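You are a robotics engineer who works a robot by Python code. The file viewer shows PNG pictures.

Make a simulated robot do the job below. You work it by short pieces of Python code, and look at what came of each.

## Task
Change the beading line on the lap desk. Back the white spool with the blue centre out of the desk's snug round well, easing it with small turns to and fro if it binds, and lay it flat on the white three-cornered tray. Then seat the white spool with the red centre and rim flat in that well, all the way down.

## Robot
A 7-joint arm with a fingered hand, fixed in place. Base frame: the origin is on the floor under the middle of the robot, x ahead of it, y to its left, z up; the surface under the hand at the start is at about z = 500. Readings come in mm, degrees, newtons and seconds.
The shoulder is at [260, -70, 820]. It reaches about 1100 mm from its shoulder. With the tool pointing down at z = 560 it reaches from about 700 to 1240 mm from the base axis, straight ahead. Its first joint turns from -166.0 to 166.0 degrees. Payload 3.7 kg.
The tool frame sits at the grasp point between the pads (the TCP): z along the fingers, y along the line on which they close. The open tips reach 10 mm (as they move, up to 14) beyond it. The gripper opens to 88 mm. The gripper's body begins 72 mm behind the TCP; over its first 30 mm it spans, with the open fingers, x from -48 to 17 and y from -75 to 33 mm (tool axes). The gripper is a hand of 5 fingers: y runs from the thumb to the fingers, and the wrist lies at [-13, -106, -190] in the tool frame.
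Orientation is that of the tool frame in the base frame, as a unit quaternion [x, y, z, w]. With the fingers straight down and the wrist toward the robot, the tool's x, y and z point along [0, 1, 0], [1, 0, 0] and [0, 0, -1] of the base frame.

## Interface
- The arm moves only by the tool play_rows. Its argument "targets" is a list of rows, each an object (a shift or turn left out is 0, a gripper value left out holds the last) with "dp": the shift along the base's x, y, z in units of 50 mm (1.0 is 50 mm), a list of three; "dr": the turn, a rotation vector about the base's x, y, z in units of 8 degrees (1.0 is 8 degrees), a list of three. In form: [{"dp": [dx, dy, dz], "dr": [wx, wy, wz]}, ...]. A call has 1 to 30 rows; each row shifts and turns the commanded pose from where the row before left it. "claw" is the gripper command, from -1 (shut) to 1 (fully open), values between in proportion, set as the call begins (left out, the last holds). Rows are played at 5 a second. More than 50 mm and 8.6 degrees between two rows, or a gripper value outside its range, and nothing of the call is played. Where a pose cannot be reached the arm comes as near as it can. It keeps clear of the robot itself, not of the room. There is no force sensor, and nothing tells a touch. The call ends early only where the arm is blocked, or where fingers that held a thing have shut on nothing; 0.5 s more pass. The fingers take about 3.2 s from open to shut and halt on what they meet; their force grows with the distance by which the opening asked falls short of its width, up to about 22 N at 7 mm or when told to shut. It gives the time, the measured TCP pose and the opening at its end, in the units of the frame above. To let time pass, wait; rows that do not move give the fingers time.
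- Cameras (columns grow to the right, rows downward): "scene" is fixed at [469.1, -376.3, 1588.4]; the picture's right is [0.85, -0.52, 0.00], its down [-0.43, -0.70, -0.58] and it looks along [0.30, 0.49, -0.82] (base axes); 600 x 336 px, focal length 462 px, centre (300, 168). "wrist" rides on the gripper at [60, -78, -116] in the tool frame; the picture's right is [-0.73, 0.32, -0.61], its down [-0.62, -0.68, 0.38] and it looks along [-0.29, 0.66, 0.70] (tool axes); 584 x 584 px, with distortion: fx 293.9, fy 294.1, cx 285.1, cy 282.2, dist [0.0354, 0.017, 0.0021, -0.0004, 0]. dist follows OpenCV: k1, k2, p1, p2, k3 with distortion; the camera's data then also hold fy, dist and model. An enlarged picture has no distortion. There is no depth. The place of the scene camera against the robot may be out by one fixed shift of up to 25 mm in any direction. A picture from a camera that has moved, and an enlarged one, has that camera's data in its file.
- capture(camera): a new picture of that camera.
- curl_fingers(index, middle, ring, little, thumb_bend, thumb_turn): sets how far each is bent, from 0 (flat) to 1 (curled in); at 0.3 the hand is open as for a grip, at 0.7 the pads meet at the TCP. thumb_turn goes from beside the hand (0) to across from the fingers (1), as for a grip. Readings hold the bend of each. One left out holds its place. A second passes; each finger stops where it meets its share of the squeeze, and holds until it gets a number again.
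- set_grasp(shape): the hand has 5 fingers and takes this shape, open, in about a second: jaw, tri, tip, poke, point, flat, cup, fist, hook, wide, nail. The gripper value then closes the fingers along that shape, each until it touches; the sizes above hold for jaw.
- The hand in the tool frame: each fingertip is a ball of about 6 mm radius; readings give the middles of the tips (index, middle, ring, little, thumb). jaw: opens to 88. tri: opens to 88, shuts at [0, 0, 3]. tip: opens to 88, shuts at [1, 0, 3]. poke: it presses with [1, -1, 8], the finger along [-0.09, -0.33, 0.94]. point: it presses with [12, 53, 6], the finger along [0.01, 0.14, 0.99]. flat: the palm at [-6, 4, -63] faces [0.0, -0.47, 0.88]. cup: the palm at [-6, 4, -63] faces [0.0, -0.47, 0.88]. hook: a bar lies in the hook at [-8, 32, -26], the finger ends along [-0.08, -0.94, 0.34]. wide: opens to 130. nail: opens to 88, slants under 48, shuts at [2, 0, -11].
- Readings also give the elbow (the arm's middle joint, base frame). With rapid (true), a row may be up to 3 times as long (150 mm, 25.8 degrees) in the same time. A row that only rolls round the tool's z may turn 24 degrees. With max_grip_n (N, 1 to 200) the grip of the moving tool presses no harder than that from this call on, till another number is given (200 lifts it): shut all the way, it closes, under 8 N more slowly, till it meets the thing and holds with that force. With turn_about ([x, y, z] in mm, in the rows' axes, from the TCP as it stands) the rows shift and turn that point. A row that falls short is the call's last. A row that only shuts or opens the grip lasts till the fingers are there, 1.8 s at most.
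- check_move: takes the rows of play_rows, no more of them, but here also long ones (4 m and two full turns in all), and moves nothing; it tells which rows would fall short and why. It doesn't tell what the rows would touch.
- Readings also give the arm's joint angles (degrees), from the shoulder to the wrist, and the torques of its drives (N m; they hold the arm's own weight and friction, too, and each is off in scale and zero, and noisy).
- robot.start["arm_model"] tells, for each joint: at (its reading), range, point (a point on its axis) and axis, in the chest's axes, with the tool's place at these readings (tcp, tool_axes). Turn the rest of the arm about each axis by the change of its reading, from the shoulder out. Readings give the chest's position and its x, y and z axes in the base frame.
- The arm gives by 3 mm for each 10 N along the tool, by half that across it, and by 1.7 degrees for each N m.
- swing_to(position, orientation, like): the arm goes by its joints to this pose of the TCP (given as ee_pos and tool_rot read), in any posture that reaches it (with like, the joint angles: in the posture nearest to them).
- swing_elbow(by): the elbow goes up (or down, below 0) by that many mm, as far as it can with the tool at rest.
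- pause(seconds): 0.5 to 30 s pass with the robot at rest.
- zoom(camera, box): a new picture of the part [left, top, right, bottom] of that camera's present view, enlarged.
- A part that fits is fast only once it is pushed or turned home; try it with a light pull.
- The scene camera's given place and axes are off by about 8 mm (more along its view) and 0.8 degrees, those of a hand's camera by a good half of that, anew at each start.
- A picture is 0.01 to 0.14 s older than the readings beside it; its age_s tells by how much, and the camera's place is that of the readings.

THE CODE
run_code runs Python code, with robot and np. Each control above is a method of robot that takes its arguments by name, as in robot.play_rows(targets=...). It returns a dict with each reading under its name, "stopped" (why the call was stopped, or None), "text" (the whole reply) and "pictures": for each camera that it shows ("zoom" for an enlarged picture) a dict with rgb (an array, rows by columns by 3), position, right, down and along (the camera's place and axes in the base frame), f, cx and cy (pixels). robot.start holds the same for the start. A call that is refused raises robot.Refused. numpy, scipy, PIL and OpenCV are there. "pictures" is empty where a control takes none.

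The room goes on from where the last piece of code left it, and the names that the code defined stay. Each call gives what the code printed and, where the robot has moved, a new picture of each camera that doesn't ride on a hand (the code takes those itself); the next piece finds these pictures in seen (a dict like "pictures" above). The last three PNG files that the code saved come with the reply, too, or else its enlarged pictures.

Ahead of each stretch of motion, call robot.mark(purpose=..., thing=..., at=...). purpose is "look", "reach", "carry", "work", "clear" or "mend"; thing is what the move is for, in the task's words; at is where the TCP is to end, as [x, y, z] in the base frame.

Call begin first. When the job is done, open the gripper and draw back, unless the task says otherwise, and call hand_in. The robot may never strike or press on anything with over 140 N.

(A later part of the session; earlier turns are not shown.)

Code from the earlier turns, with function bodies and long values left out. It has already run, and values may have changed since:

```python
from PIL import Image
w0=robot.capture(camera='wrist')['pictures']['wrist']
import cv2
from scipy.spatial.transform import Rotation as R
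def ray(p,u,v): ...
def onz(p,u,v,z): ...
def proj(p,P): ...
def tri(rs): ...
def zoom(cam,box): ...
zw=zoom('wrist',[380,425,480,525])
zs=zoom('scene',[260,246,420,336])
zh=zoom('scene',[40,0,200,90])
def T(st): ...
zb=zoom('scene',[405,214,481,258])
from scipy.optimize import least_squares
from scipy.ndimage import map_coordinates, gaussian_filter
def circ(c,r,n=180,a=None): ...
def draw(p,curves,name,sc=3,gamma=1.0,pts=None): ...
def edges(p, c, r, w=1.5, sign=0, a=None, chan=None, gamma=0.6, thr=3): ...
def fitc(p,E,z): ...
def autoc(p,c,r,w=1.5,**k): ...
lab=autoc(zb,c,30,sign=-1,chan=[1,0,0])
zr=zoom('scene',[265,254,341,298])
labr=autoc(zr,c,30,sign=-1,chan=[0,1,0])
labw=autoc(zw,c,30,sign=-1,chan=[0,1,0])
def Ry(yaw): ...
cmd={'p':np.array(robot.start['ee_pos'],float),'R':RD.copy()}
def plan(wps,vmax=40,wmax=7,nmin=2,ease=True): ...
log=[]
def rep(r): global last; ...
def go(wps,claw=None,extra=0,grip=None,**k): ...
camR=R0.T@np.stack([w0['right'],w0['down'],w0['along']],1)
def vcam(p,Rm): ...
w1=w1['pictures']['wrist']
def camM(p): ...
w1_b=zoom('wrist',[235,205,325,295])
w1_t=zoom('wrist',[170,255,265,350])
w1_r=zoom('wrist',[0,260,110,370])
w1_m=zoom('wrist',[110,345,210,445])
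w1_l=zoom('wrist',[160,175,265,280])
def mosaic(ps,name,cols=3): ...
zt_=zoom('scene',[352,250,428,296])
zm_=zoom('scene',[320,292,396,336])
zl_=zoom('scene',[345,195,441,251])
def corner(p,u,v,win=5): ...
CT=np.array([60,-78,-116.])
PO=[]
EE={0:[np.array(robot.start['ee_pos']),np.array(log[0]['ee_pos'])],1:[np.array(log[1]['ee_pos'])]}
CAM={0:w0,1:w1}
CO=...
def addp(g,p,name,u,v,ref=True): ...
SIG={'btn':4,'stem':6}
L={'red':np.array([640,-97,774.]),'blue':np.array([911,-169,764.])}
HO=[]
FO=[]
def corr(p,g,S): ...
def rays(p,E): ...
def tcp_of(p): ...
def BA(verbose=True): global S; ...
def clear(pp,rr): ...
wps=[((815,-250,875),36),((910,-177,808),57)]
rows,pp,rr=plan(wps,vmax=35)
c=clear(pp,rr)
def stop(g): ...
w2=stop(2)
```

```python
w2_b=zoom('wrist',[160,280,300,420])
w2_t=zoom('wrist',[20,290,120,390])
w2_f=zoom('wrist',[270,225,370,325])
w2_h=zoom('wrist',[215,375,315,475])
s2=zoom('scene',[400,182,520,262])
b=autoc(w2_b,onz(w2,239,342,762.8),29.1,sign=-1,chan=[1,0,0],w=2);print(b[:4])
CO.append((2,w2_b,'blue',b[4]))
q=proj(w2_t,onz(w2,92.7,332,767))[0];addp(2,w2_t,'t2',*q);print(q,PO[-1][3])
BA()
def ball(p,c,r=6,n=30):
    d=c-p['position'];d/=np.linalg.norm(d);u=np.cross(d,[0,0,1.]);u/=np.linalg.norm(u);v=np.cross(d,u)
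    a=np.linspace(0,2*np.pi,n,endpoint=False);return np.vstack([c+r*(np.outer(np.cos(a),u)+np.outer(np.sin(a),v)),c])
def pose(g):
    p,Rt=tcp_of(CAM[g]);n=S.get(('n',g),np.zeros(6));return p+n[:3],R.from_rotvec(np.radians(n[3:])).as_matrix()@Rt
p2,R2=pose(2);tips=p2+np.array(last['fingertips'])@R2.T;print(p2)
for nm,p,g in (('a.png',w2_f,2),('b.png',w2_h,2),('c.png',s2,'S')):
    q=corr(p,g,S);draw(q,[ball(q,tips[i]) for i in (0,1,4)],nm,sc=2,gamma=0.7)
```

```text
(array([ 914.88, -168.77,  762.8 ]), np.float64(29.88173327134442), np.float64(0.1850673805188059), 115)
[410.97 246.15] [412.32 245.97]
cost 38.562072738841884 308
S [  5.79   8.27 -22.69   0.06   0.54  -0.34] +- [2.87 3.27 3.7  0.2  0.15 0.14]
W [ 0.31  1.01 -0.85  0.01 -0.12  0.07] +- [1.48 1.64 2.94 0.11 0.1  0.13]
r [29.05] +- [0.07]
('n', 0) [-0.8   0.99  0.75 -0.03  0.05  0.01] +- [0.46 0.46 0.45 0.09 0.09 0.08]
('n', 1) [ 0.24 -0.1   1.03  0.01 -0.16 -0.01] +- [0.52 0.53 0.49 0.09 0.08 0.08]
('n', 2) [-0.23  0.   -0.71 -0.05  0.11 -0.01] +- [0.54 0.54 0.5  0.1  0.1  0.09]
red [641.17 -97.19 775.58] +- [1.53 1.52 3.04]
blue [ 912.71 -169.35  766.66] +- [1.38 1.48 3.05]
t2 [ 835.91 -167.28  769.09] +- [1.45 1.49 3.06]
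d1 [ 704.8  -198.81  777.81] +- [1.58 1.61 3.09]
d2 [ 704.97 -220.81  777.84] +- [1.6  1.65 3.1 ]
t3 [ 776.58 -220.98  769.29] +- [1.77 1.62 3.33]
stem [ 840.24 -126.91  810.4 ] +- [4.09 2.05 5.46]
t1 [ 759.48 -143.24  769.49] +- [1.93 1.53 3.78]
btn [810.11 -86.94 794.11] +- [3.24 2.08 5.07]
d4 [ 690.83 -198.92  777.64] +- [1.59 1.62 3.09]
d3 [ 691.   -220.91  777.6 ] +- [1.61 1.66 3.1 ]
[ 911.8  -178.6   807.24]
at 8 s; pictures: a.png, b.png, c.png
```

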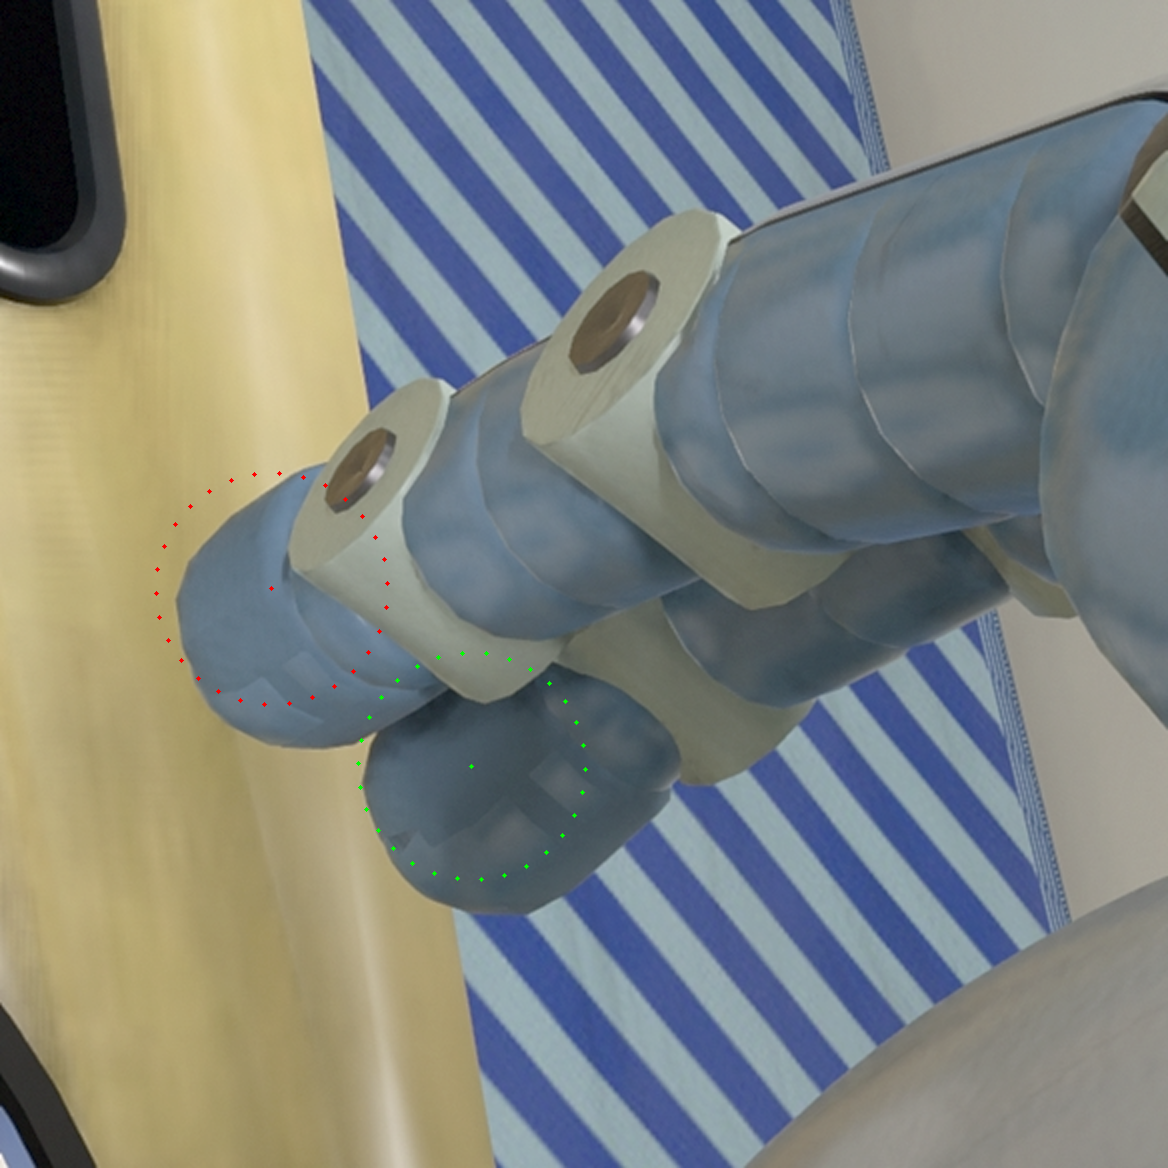

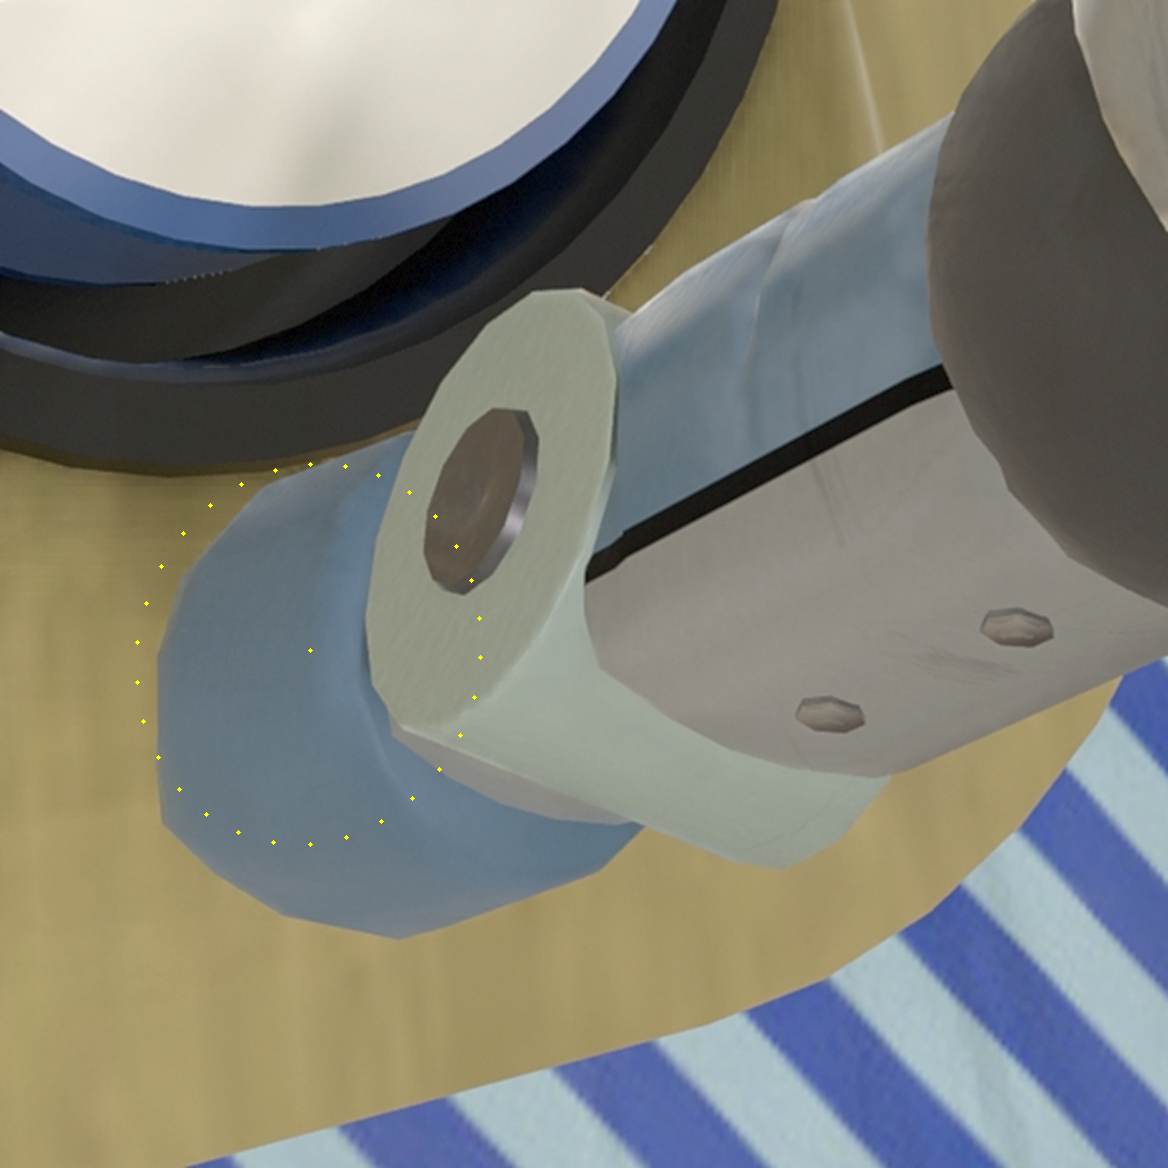

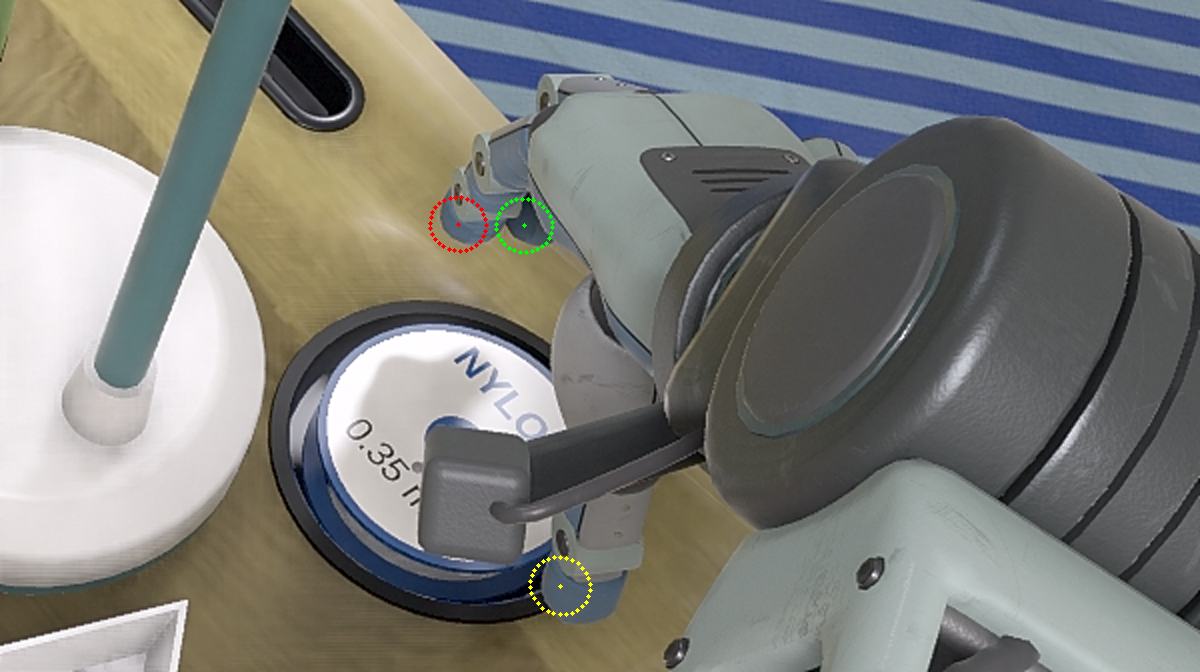

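```python
ft=np.array(last['fingertips'])
FO+=[(w2_f,ft[0],np.array([295,630])/2,0.8),(w2_f,ft[1],np.array([485,795])/2,0.8),(w2_h,ft[4],np.array([360,695])/2,1.0)]
HO+=[(2,s2,ft[0],np.array([467,219])/2,0.8),(2,s2,ft[4],np.array([578,586])/2,1.2)]
ft0=np.array(robot.start['fingertips'])
HO+=[(0,zh,ft0[4],np.array([163,247.]),1.5)]
RAD={'red':'r','blue':'r','ring':'rr'}
def nrm(t): 
    n=np.r_[np.radians(t),1];return n/np.linalg.norm(n)
def BA(verbose=True,only=None):
    global S
    for n in sorted(set(o[2] for o in PO)):
        if n not in L: L[n]=tri([ray(o[1],*o[3]) for o in PO if o[2]==n])[0]
    cn=sorted(set(o[2] for o in CO))
    keys=[('S',6),('W',6)]+[(k,1) for k in sorted(set(RAD[n] for n in cn))]+[(('n',g),6) for g in CAM]+[(n,3) for n in L]+[(('t',n),2) for n in cn]
    x0=np.concatenate([L[k] if k in L else ({'r':[29.],'rr':[37.]}.get(k,np.zeros(n))) for k,n in keys])
    def un(x):
        S={};i=0
        for k,n in keys:S[k]=x[i:i+n];i+=n
        return S
    def f(x,pr=False):
        S=un(x);r=[S['S'][:3]/15,S['S'][3:]/0.6,S['W'][:3]/3,S['W'][3:]/0.35]
        for g in CAM:
            n=S[('n',g)];r+=[n[:3]/0.8,n[3:]/0.12]
            for e in EE[g]: r.append((tcp_of(CAM[g])[0]+n[:3]-e)/0.8)
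        for g,p,n,E in CO:
            q=corr(p,g,S);d=rays(q,E[::2]);c=S[n];N=nrm(S[('t',n)])
            P=q['position']+d*(((c-q['position'])@N)/(d@N))[:,None]
            e=(np.linalg.norm(P-c,axis=1)-S[RAD[n]][0])/0.25
            if pr: print('  circ',g,n,round(np.median(e)*.25,3),round(np.median(abs(e))*.25,3))
            r.append(e/np.sqrt(1+e*e/2))
        for g,p,n,uv in PO:
            r.append((proj(corr(p,g,S),S[n])[0]-uv)/SIG.get(n,1.5))
        for p,X,uv,sg in FO:
            d=R.from_rotvec(np.radians(S['W'][3:])).as_matrix()@camR@camM(p).T@rays(p,uv)[0]
            r.append(np.cross(X-CT-S['W'][:3],d)/sg)
            if pr:print('  FO',r[-1]*sg)
        for g,p,X,uv,sg in HO:
            pt,Rt=tcp_of(CAM[g]);q=corr(p,'S',S)
            r.append(np.cross(pt+S[('n',g)][:3]+Rt@X-q['position'],rays(q,uv)[0])/sg)
            if pr:print('  HO',r[-1]*sg)
        return np.concatenate(r)
    s=least_squares(f,x0);S=un(s.x);sd=un(np.sqrt(np.diag(np.linalg.pinv(s.jac.T@s.jac))))
    for k in L:L[k]=S[k]
    if verbose:
        print('cost',s.cost,len(s.fun))
        if only is None:f(s.x,True)
        for k in S:
            if only is None or k in only: print(k,S[k],'+-',sd[k])
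BA()
q=corr(w2_b,2,S);c=L['blue']
draw(q,[circ(c,31,60),circ(c-[0,0,7.5],41,60),circ(c-[0,0,7.5],37,60),circ(c-[0,0,16],31,60)],'a.png',sc=2,gamma=0.5,pts=b[4])
```

```text
cost 142.05288728460695 434
  circ S blue -0.01 0.041
  circ S red -0.254 0.519
  circ 0 red 14.959 14.959
  circ 1 red -0.134 0.207
  circ 1 blue 0.002 0.019
  circ 2 blue 0.026 0.162
  FO [ 0.14 -0.28  0.35]
  FO [ 0.12  0.2  -0.13]
  FO [ 0.26 -0.07  0.15]
  HO [ 1.04 -0.27  0.54]
  HO [-0.52 -0.74 -0.44]
  HO [-1.52  0.4   0.55]
S [  6.78   1.97 -26.6    0.65   0.61  -0.22] +- [3.26 3.63 2.74 0.26 0.2  0.14]
W [ 2.25  0.27 -1.29 -0.37  0.34  0.34] +- [0.87 0.89 1.15 0.19 0.17 0.13]
r [28.74] +- [0.09]
('n', 0) [-0.75  1.09  0.51 -0.01 -0.06  0.06] +- [0.45 0.46 0.46 0.11 0.11 0.09]
('n', 1) [ 0.12 -0.58  0.55  0.01 -0.05 -0.13] +- [0.51 0.5  0.52 0.1  0.1  0.09]
('n', 2) [-0.18  0.35  0.13 -0.05  0.09  0.01] +- [0.53 0.51 0.53 0.11 0.11 0.11]
red [642.55 -92.54 768.89] +- [0.95 0.78 1.57]
blue [ 909.69 -167.74  769.23] +- [1.24 0.73 1.57]
t2 [ 833.63 -165.2   771.33] +- [1.09 0.72 1.53]
d1 [ 705.13 -196.08  774.32] +- [1.12 0.72 1.87]
d2 [ 705.21 -218.35  774.04] +- [1.15 0.74 1.94]
t3 [ 775.94 -218.56  768.31] +- [1.54 0.75 2.32]
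stem [ 837.97 -125.66  812.83] +- [3.94 1.62 4.65]
t1 [ 758.87 -140.62  769.93] +- [1.87 0.82 3.1 ]
btn [807.41 -86.03 798.08] +- [3.07 1.69 4.17]
d4 [ 691.05 -196.12  773.98] +- [1.1  0.72 1.89]
d3 [ 691.14 -218.38  773.63] +- [1.13 0.75 1.96]
('t', 'blue') [-0.41 -0.77] +- [0.2  0.23]
('t', 'red') [-11.09 -20.83] +- [0.37 0.55]
at 8 s; pictures: a.png
```

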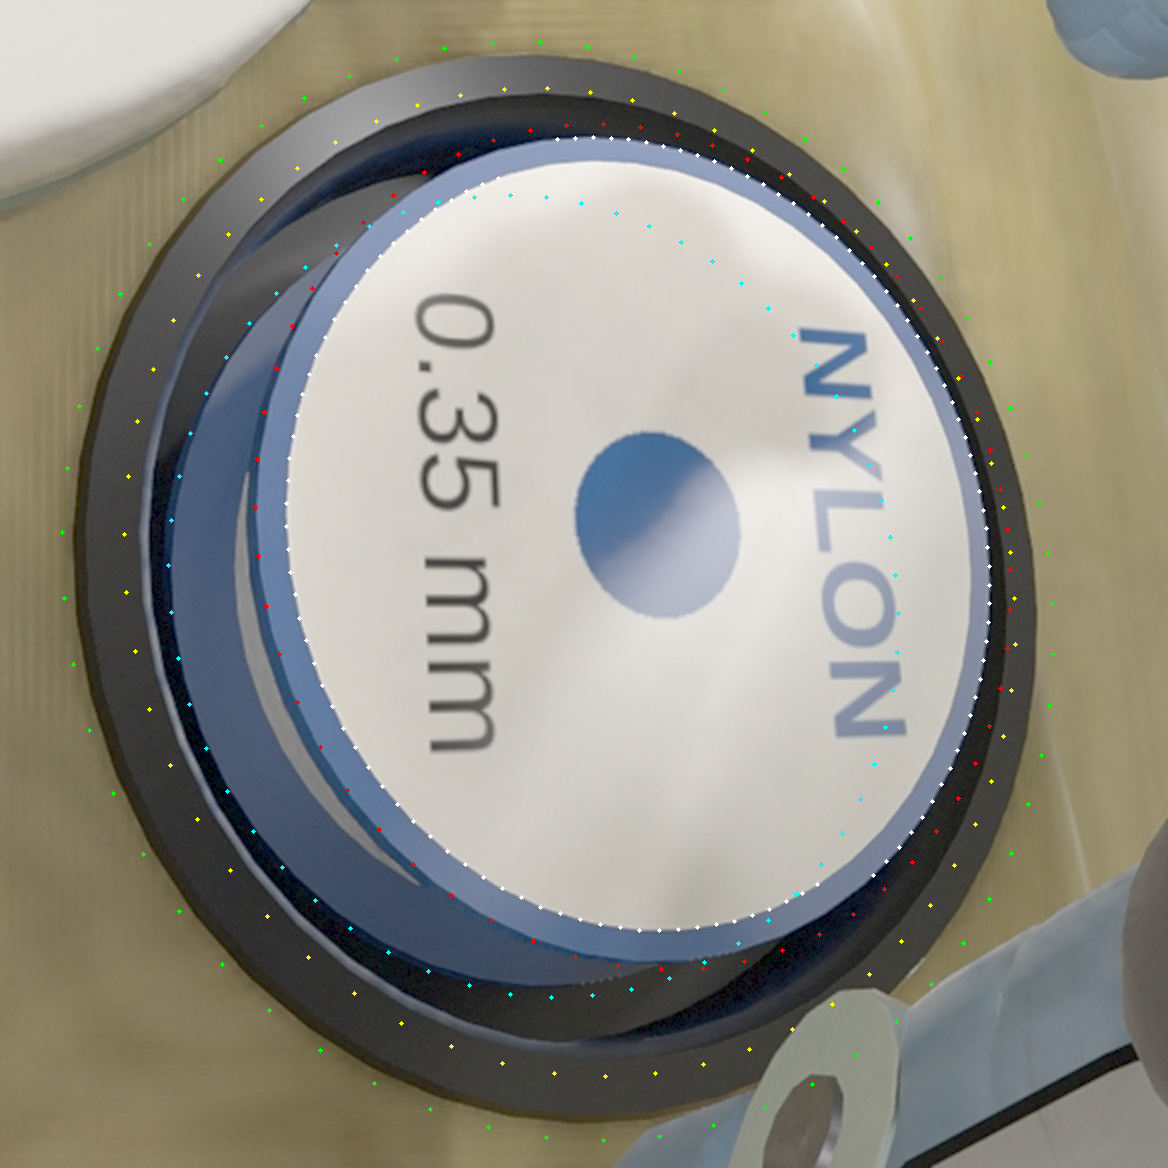

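```python
c0,r0,_,_=fitc(w2_b,np.array([[288,500],[600,161],[970,580],[660,930],[860,295]])/2,763)
b=autoc(w2_b,c0,r0,sign=-1,chan=[1,0,0],w=0.8);print(b[:4])
CO[-1]=(2,w2_b,'blue',b[4])
L['red']=np.array([640,-97,774.]);L['blue']=np.array([912,-169,764.])
def BA(verbose=True,only=None):
    global S
    for n in sorted(set(o[2] for o in PO)):
        if n not in L: L[n]=tri([ray(o[1],*o[3]) for o in PO if o[2]==n])[0]
    cn=sorted(set(o[2] for o in CO))
    keys=[('S',6),('W',6)]+[(k,1) for k in sorted(set(RAD[n] for n in cn))]+[(('n',g),6) for g in CAM]+[(n,3) for n in L]+[(('t',n),2) for n in cn]
    x0=np.concatenate([L[k] if k in L else ({'r':[29.],'rr':[37.]}.get(k,np.zeros(n))) for k,n in keys])
    def un(x):
        S={};i=0
        for k,n in keys:S[k]=x[i:i+n];i+=n
        return S
    def f(dx,pr=False):
        S=un(x0+dx);r=[S['S'][:3]/15,S['S'][3:]/0.6,S['W'][:3]/3,S['W'][3:]/0.35]+[S[('t',n)]/2 for n in cn]
        for g in CAM:
            n=S[('n',g)];r+=[n[:3]/0.8,n[3:]/0.12]
            for e in EE[g]: r.append((tcp_of(CAM[g])[0]+n[:3]-e)/0.8)
        for g,p,n,E in CO:
            q=corr(p,g,S);d=rays(q,E[::2]);c=S[n];N=nrm(S[('t',n)])
            P=q['position']+d*(((c-q['position'])@N)/(d@N))[:,None]
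            e=(np.linalg.norm(P-c,axis=1)-S[RAD[n]][0])/0.25
            if pr: print('  circ',g,n,round(np.median(e)*.25,3),round(np.median(abs(e))*.25,3))
            r.append(e/(1+e*e)**0.25)
        for g,p,n,uv in PO:
            r.append((proj(corr(p,g,S),S[n])[0]-uv)/SIG.get(n,1.5))
        for p,X,uv,sg in FO:
            d=R.from_rotvec(np.radians(S['W'][3:])).as_matrix()@camR@camM(p).T@rays(p,uv)[0]
            r.append(np.cross(X-CT-S['W'][:3],d)/sg)
            if pr:print('  FO',r[-1]*sg)
        for g,p,X,uv,sg in HO:
            pt,Rt=tcp_of(CAM[g]);q=corr(p,'S',S)
            r.append(np.cross(pt+S[('n',g)][:3]+Rt@X-q['position'],rays(q,uv)[0])/sg)
            if pr:print('  HO',r[-1]*sg)
        return np.concatenate(r)
    s=least_squares(f,x0*0);S=un(x0+s.x);sd=un(np.sqrt(np.diag(np.linalg.pinv(s.jac.T@s.jac))))
    for k in L:L[k]=S[k]
    if verbose:
        print('cost',s.cost,len(s.fun))
        if only is None:f(s.x,True)
        for k in S:
            if only is None or k in only: print(k,S[k],'+-',sd[k])
BA()
q=corr(w2_b,2,S);c=L['blue']
for dz in (6,7,8):
    print(dz,'ring inner w2',fitc(q,np.array([[140,530],[540,93],[1007,610],[600,1056],[330,152],[300,925]])/2,c[2]-dz)[:3],
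     'scene',fitc(corr(zb,'S',S),np.array([[436,470],[820,120],[1329,580],[940,915]])/3,c[2]-dz)[:3])
draw(q,[circ(c,31,60),circ(c-[0,0,6.5],41,60),circ(c-[0,0,6.5],37,60),circ(c-[0,0,16],31,60)],'a.png',sc=2,gamma=0.5,pts=b[4])
print(pose(2)[0])
```

```text
(array([ 913.71, -169.28,  763.  ]), np.float64(28.892072044950194), np.float64(0.03155624332212348), 120)
cost 13.509845946099874 440
  circ S blue 0.012 0.024
  circ S red 0.015 0.023
  circ 0 red -0.019 0.038
  circ 1 red -0.007 0.024
  circ 1 blue 0.005 0.018
  circ 2 blue -0.006 0.017
  FO [ 0.09 -0.17  0.21]
  FO [-0.    0.21 -0.21]
  FO [ 0.56 -0.42  0.41]
  HO [0.76 0.   0.46]
  HO [-0.71 -0.24 -0.44]
  HO [-1.17 -0.21 -0.26]
S [  2.57  11.44 -20.94   0.05   0.58  -0.6 ] +- [2.85 2.94 2.47 0.22 0.18 0.12]
W [ 3.41  0.25 -2.67  0.05 -0.05  0.23] +- [0.74 0.82 1.05 0.18 0.14 0.12]
r [29.07] +- [0.05]
('n', 0) [-0.84  1.14  0.6  -0.    0.01 -0.01] +- [0.45 0.45 0.46 0.1  0.1  0.09]
('n', 1) [ 0.39 -0.38  0.09  0.01  0.01 -0.03] +- [0.47 0.48 0.5  0.1  0.1  0.09]
('n', 2) [-0.32  0.05  0.45 -0.03 -0.01 -0.  ] +- [0.5  0.5  0.52 0.1  0.1  0.11]
red [638.88 -94.56 776.03] +- [0.88 0.68 1.25]
blue [ 911.59 -167.58  764.94] +- [0.96 0.68 1.19]
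t2 [ 833.38 -165.31  769.04] +- [0.93 0.68 1.24]
d1 [ 702.23 -196.48  778.07] +- [0.99 0.69 1.48]
d2 [ 702.32 -218.51  778.06] +- [1.02 0.72 1.52]
t3 [ 774.3  -218.97  768.68] +- [1.46 0.74 2.15]
stem [ 838.67 -124.86  809.65] +- [4.01 1.62 4.76]
t1 [ 757.52 -140.93  768.82] +- [1.86 0.78 3.1 ]
btn [808.63 -84.62 793.33] +- [3.13 1.7  4.29]
d4 [ 688.25 -196.55  777.91] +- [0.98 0.7  1.49]
d3 [ 688.36 -218.56  777.83] +- [1.   0.73 1.53]
('t', 'blue') [-0.09 -0.22] +- [0.18 0.2 ]
('t', 'red') [-0.1  -0.04] +- [0.22 0.17]
6 ring inner w2 (array([ 911.72, -167.31,  758.94]), np.float64(37.13163795187222), np.float64(0.06589742238977081)) scene (array([ 911.78, -167.4 ,  758.94]), np.float64(36.99997947836302), np.float64(0.01935314704665103))
7 ring inner w2 (array([ 912.28, -167.06,  757.94]), np.float64(37.352299711175014), np.float64(0.06631103748166822)) scene (array([ 912.32, -167.15,  757.94]), np.float64(37.045742172337874), np.float64(0.0193770793981507))
8 ring inner w2 (array([ 912.85, -166.81,  756.94]), np.float64(37.57296165531497), np.float64(0.06672488942322019)) scene (array([ 912.87, -166.91,  756.94]), np.float64(37.0915048662265), np.float64(0.01940101178288245))
[ 911.72 -178.55  808.4 ]
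at 8 s; pictures: a.png
```

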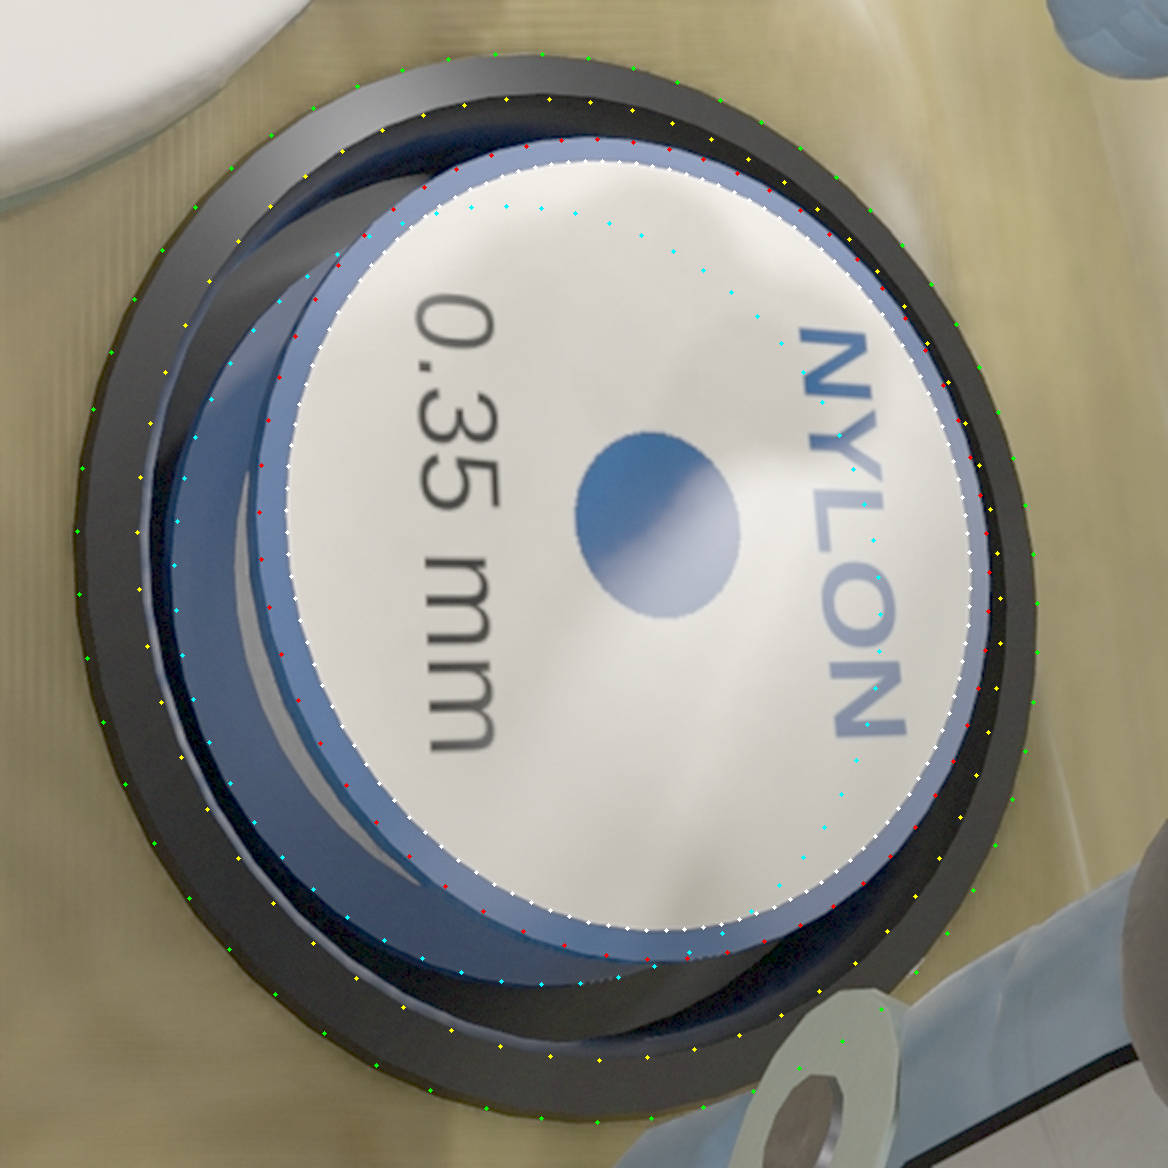

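```python
WELL=L['blue'].copy()
robot.mark(purpose='reach',thing='white spool with the blue centre',at=[911.6,-167.6,768.5])
go([((910,-167.5,785),57),((910,-166.1,768.8),57)],vmax=12,claw=0.62)
def seeLabel(w,g,c,chan,half=75):
    # returns zoom pic and edge points of a spool label expected at c
    q=proj(corr(w,g,S),c)[0]
    z=zoom('wrist',[int(q[0]-half),int(q[1]-half),int(q[0]+half),int(q[1]+half)])
    return z
def labelEdges(z,g,c,kind,w=4):
    # first white->colour transition going outward near r=29
    p=corr(z,g,S);I=gaussian_filter(z['rgb'].astype(float),(0.7,0.7,0))
    C=(I[...,2]-I[...,0])/(I.sum(2)+30) if kind=='blue' else (I[...,0]-I[...,1])/(I.sum(2)+30)
    out=[];rs=np.linspace(29-w,29+w,161)
    for t in np.linspace(0,2*np.pi,120,endpoint=False):
        q=proj(p,c+np.stack([rs*np.cos(t),rs*np.sin(t),0*rs],1))
        if q.min()<2 or q[:,0].max()>I.shape[1]-2 or q[:,1].max()>I.shape[0]-2: continue
        v=map_coordinates(C,[q[:,1]-.5,q[:,0]-.5],order=1);B=map_coordinates(I[...,0 if kind=='blue' else 1],[q[:,1]-.5,q[:,0]-.5],order=3)
        ok=(v[24:]-v[:-24]>0.04)&(v[:-24]<0.035)&(B[:-24]>60)&(B[24:]<0.8*B[:-24])
        k=np.where(ok)[0]
        if len(k)==0: continue
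        k=k[0];gseg=np.gradient(B)[k:k+40];out.append(q[k+gseg.argmin()])
    return np.array(out)
def fit3(obs,c,r=None,tilt=True):
    r=S['r'][0] if r is None else r
    D=[(corr(z,g,S)['position'],rays(corr(z,g,S),E)) for z,g,E in obs]
    def f(x):
        cc=c+x[:3];N=nrm(x[3:]*tilt);o=[]
        for p,d in D:
            P=p+d*(((cc-p)@N)/(d@N))[:,None];o.append(np.linalg.norm(P-cc,axis=1)-r)
        return np.concatenate(o+[x[3:]*0.002])
    s=least_squares(f,np.zeros(5),loss='soft_l1',f_scale=0.1)
    s=least_squares(f,s.x,loss='cauchy',f_scale=0.1)
    return c+s.x[:3],s.x[3:],round(np.median(abs(s.fun)),3),int((abs(s.fun)<0.2).sum()),len(s.fun)
w3=stop(3);print(tcp_of(w3)[0])
z=seeLabel(w3,3,WELL,None,100);E=labelEdges(z,3,WELL,'blue');F=fit3([(z,3,E)],WELL);print(F)
p3,R3=pose(3);print('spool top in tool',R3.T@(F[0]-p3),'base offs',F[0]-p3)
draw(corr(z,3,S),[circ(F[0],31,60)],'a.png',sc=2,gamma=0.6,pts=E)
w3_b=z;E3=E
```

```text
t 9.3 stopped None p [ 910.5 -167.   770.6] err [ 0.5 -0.9  1.8] roterr [-0.08  0.14  0.01] w 70.8
   tips [[6.5, 40.7, 2.8], [-6.7, 41.5, 2.4], [-20.8, -5.5, -46.8], [-31.0, -5.5, -51.7], [-0.3, -42.1, 3.4]] bend [0.38, 0.38, 0.95, 0.96, 0.38, 0.98]
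   q [-116.1, -70.6, -91.5, 96.8, -52.5, 53.5, -31.6] tau [-0.24, 24.08, 10.99, -3.77, -0.06, -0.4, -0.08] elbow [488.6, -446.7, 972.0]
[ 911.8  -168.62  769.96]
(array([ 911.66, -168.85,  764.51]), array([-0.09, -0.17]), np.float64(0.014), 84, 91)
spool top in tool [-0.   -0.27  5.45] base offs [-0.14 -0.23 -5.45]
at 9 s; pictures: scene, w.png, a.png
```

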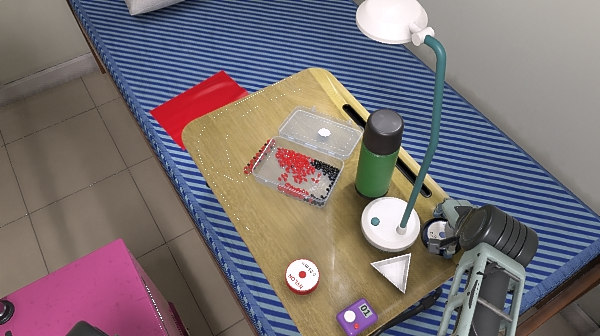

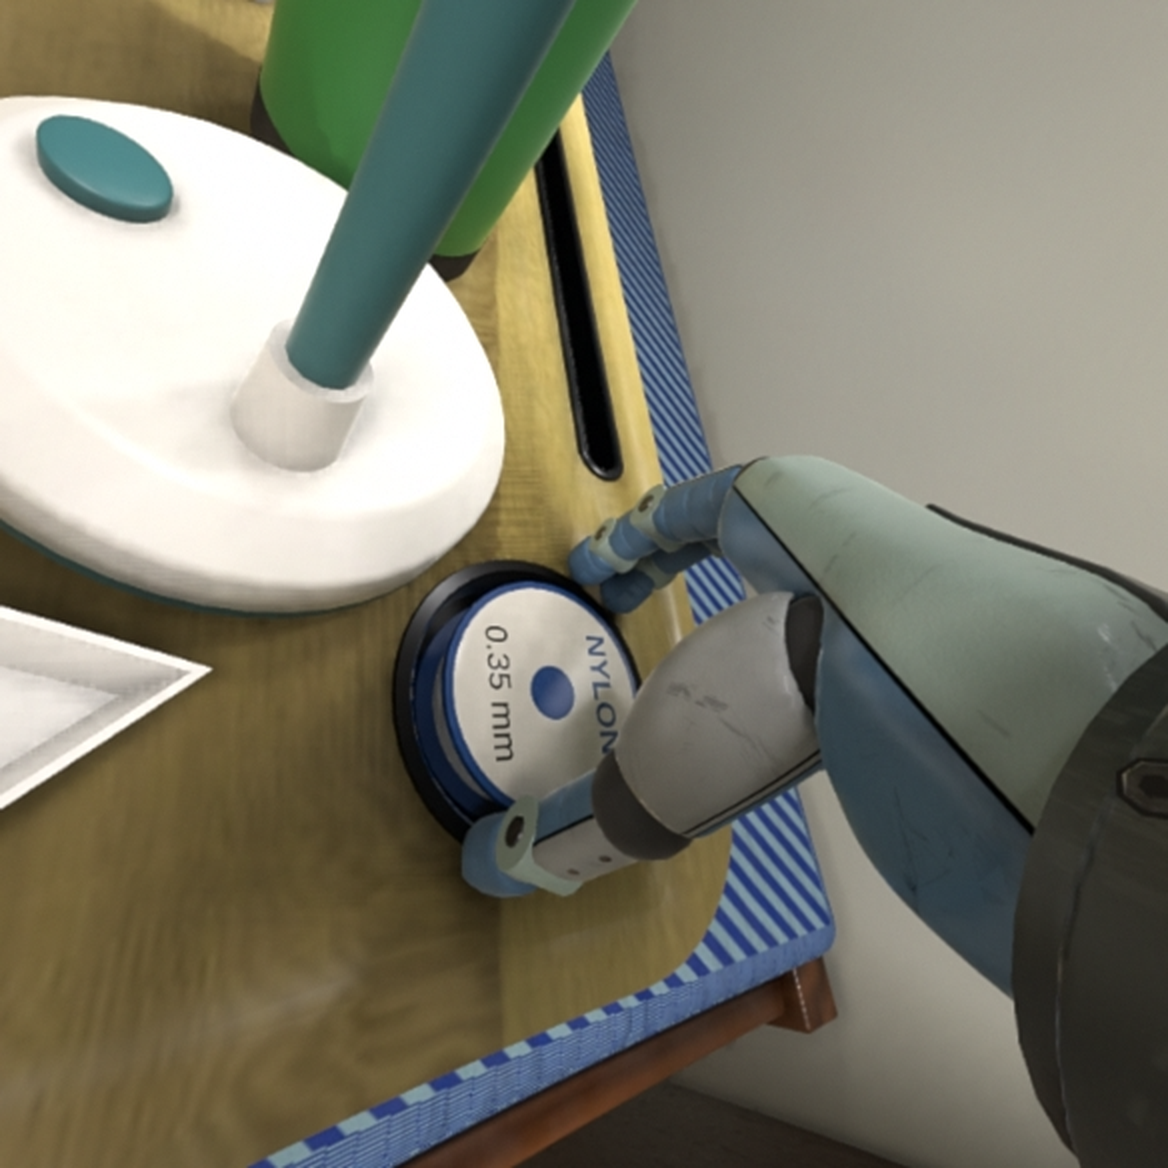

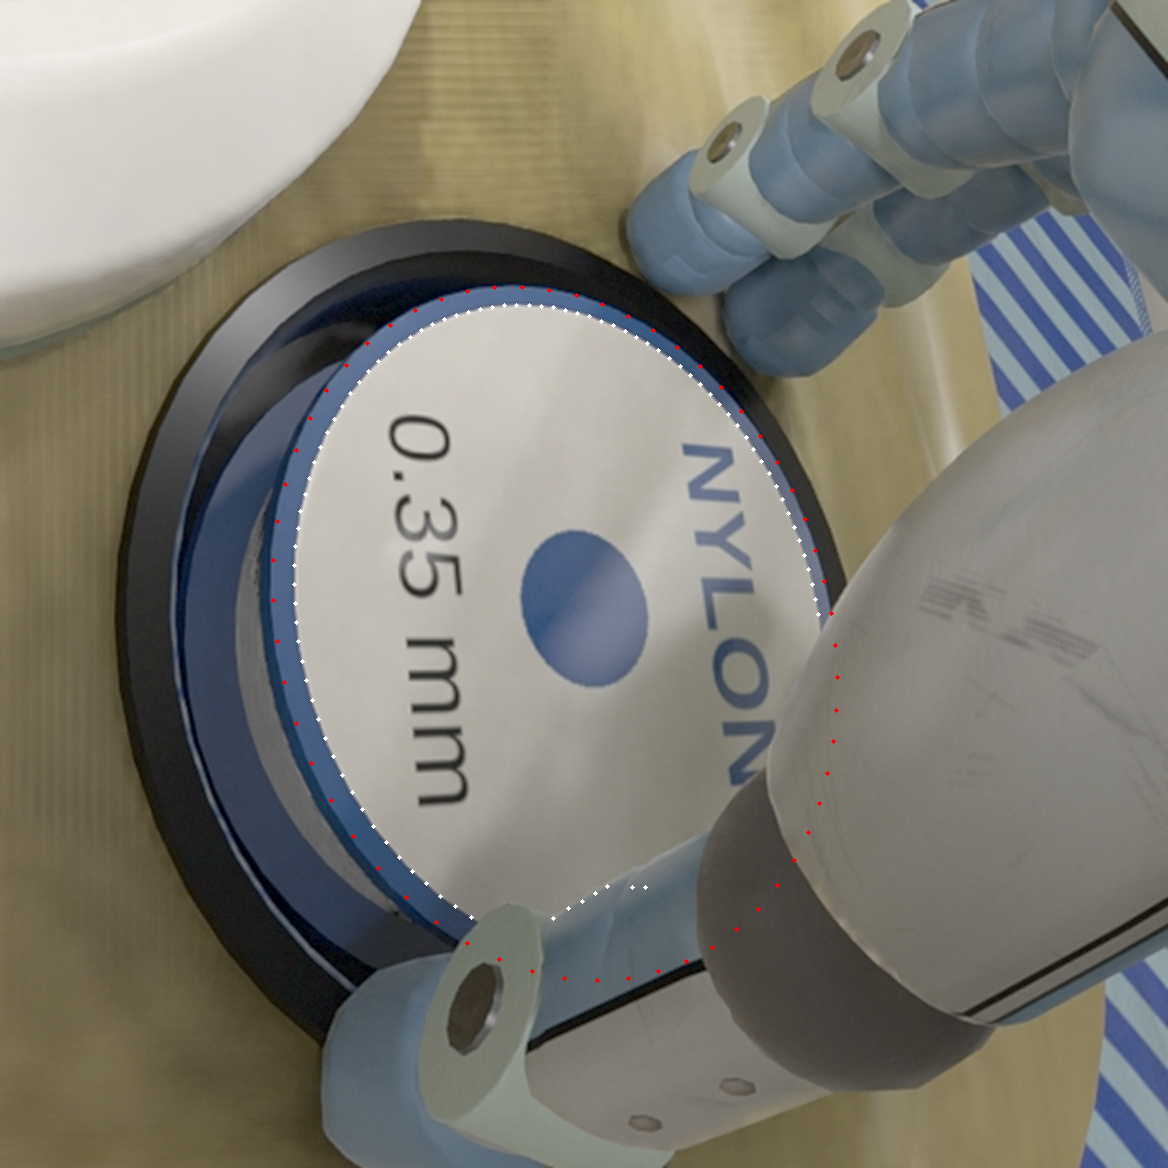

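```python
r=robot.play_rows(targets=[{'dp':[0,0,-2.6/50]}]);cmd['p']=cmd['p']+[0,0,-2.6];rep(r)
r=robot.play_rows(targets=[{'dp':[0,0,0]}],claw=-1);rep(r)
def meas(g,kind,c=None,name='a.png',half=100,w=4):
    global MZ
    wv=stop(g);p,Rm=pose(g)
    if c is None:c=p+Rm@held
    z=seeLabel(wv,g,c,None,half);E=labelEdges(z,g,c,kind,w);F=fit3([(z,g,E)],c)
    print('tcp',p,'top',F);print('  in tool',Rm.T@(F[0]-p),'base offs',F[0]-p)
    draw(corr(z,g,S),[],name,sc=2,gamma=0.6,pts=E);MZ=(z,g,E)
    return F,Rm.T@(F[0]-p)
F,held=meas(4,'blue',WELL)
```

```text
t 9.8 stopped None p [ 910.4 -166.9  769.3] err [ 0.4 -0.8  3.1] roterr [ 0.22 -0.07 -0.1 ] w 70.5
   tips [[6.5, 40.7, 2.8], [-6.7, 41.5, 2.4], [-20.8, -5.5, -46.8], [-31.0, -5.5, -51.7], [-0.3, -42.1, 3.4]] bend [0.38, 0.38, 0.95, 0.96, 0.38, 0.98]
   q [-116.0, -70.8, -91.5, 96.8, -52.6, 53.3, -31.8] tau [-0.26, 22.84, 9.26, -3.07, -0.31, -0.16, -0.16] elbow [490.4, -450.0, 972.2]
t 11.3 stopped None p [ 910.8 -166.5  769.2] err [ 0.8 -0.4  3. ] roterr [ 0.3  -0.21 -0.1 ] w 49.9
   tips [[8.1, 35.5, 3.6], [-7.5, 34.8, 2.8], [-20.0, -6.6, -50.4], [-31.2, -5.5, -55.3], [-0.4, -32.8, 3.1]] bend [0.43, 0.44, 0.98, 0.99, 0.52, 1.0]
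   q [-116.0, -70.8, -91.5, 96.8, -52.6, 53.3, -31.7] tau [0.57, 23.36, 9.07, -3.65, -0.25, 0.19, -0.16] elbow [492.3, -445.7, 973.2]
tcp [ 912.39 -166.71  770.87] top (array([ 906.76, -167.32,  769.67]), array([ 11.73, -10.6 ]), np.float64(0.471), 21, 48)
  in tool [ 4.39 -3.59  1.18] base offs [-5.63 -0.61 -1.2 ]
at 11 s; pictures: scene, w.png, a.png
```

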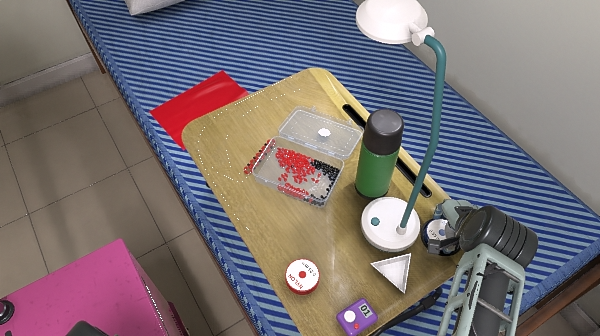

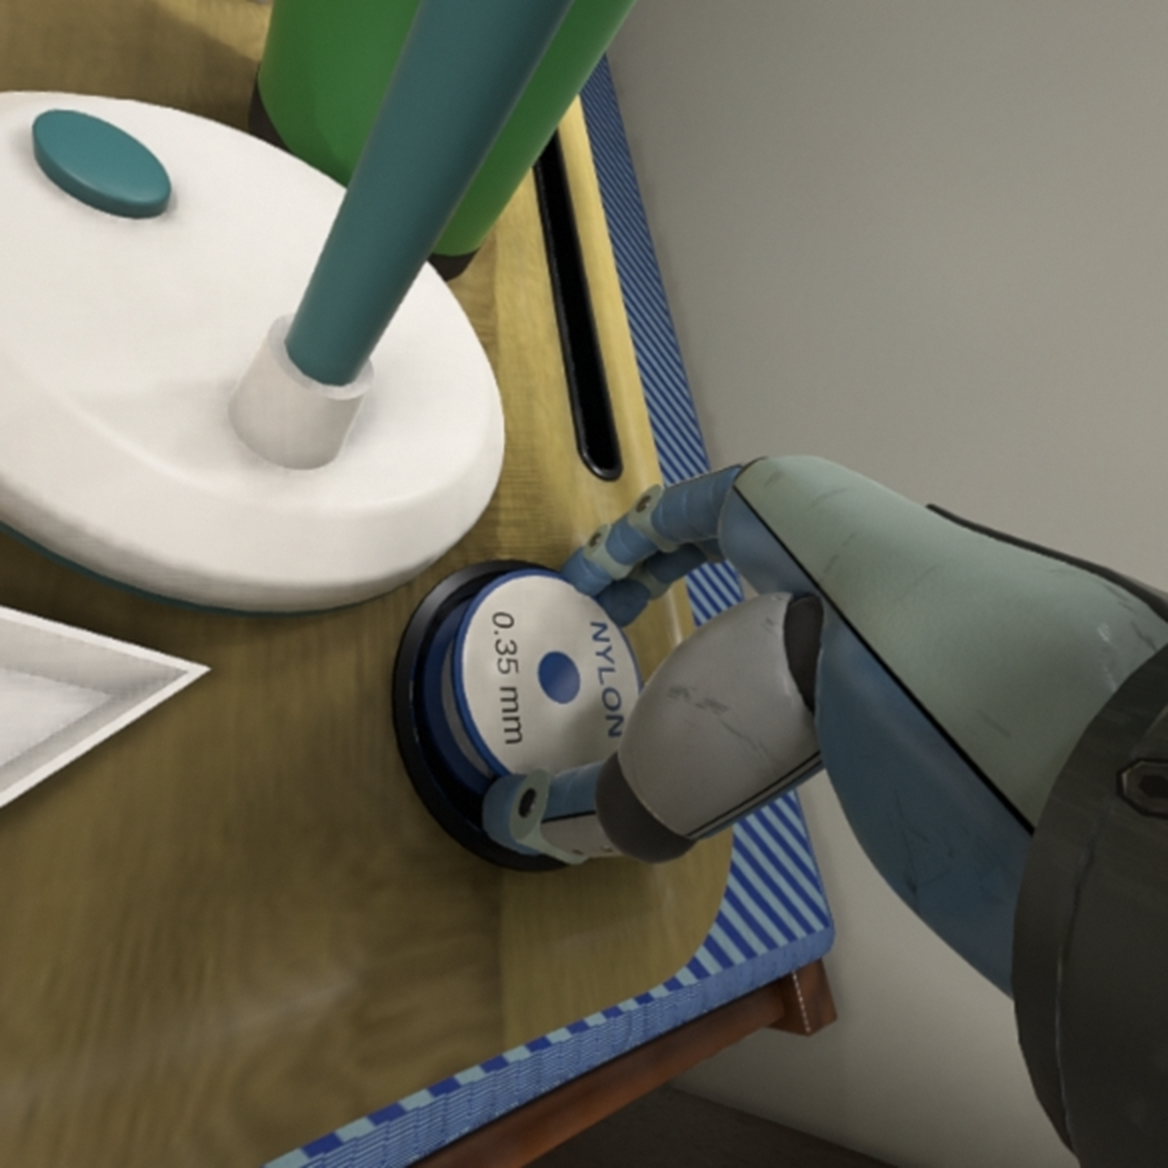

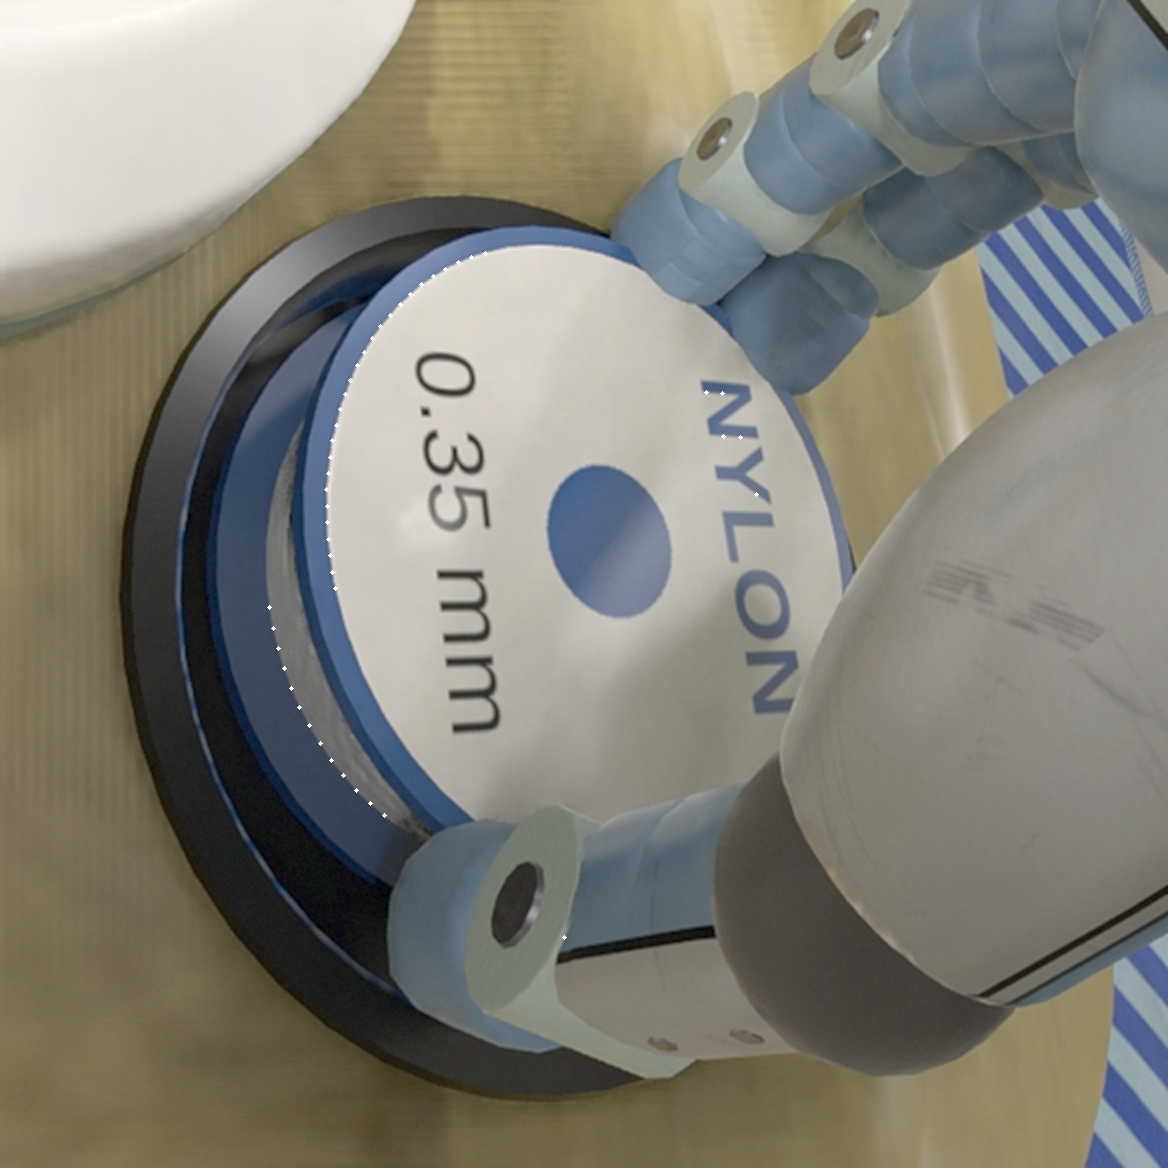

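```python
z=MZ[0];p4,R4=pose(4)
Em=np.array([[328,500],[350,385],[430,278],[540,245],[610,254],[790,410],[830,510],[840,590],[450,795],[380,695],[340,595]])/2
F=fit3([(z,4,Em)],WELL);print(F)
def labelEdges(z,g,c,kind,w=4,t=(0,0),r0=29,inv=False):
    p=corr(z,g,S);I=gaussian_filter(z['rgb'].astype(float),(0.7,0.7,0))
    C=(I[...,2]-I[...,0])/(I.sum(2)+30) if kind=='blue' else (I[...,0]-I[...,1])/(I.sum(2)+30)
    out=[];rs=np.arange(r0-w,r0+w,0.05);N=nrm(t)
    if inv: rs=rs[::-1]
    for a in np.linspace(0,2*np.pi,120,endpoint=False):
        u=np.array([np.cos(a),np.sin(a),0]);u-=N*(u@N);u/=np.linalg.norm(u)
        q=proj(p,c+np.outer(rs,u))
        if q.min()<2 or q[:,0].max()>I.shape[1]-2 or q[:,1].max()>I.shape[0]-2: continue
        v=map_coordinates(C,[q[:,1]-.5,q[:,0]-.5],order=1);B=map_coordinates(I[...,0 if kind=='blue' else 1],[q[:,1]-.5,q[:,0]-.5],order=3)
        ok=(v[24:]-v[:-24]>0.04)&(v[:-24]<0.035)&(B[:-24]>60)&(B[24:]<0.8*B[:-24])
        k=np.where(ok)[0]
        if len(k)==0: continue
        k=k[0];gseg=np.gradient(B)[k:k+40];out.append(q[k+gseg.argmin()])
    return np.array(out)
E=labelEdges(z,4,F[0],'blue',2,F[1]);F=fit3([(z,4,E)],F[0]);print(F,R4.T@(F[0]-p4),R4.T@nrm(F[1]))
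# ring, to see how the hand really moved
for zz,g,pts in ((w3_b,3,[[116,620],[175,390],[300,262],[440,219],[600,258],[160,840],[260,985]]),(z,4,[[121,590],[178,370],[310,237],[450,196],[165,820],[270,970],[550,1100]])):
    p,Rm=pose(g);q=corr(zz,g,S)
    c,r,_,_=fitc(q,np.array(pts)/2,758.6)
    E=edges(q,c,r,w=1.2,sign=1,chan=[1,0.5,-1.2],a=np.radians(np.arange(80,215,2)),thr=1)
    Fr=fit3([(zz,g,E)],c,41.15,tilt=False);print(Fr,Rm.T@(Fr[0]-p))
s4=zoom('scene',[400,200,496,262])
wf=zoom('wrist',[265,260,345,340])
mosaic([wf],'a.png',1);Image.fromarray(s4['rgb']).resize((1800,1008),Image.BICUBIC).save('b.png')
```

```text
(array([ 916.96, -161.2 ,  762.9 ]), array([-1.93, -0.91]), np.float64(0.022), 12, 13)
(array([ 914.28, -163.09,  766.46]), array([ 0.03, -0.08]), np.float64(0.018), 78, 87) [0.39 4.04 4.43] [-0.    0.01 -1.  ]
(array([ 911.96, -168.99,  757.4 ]), array([0., 0.]), np.float64(0.052), 70, 70) [-0.33 -0.21 12.56]
(array([ 911.98, -167.45,  759.46]), array([0., 0.]), np.float64(0.047), 69, 70) [-0.06 -0.92 11.41]
at 11 s; pictures: a.png, b.png
```

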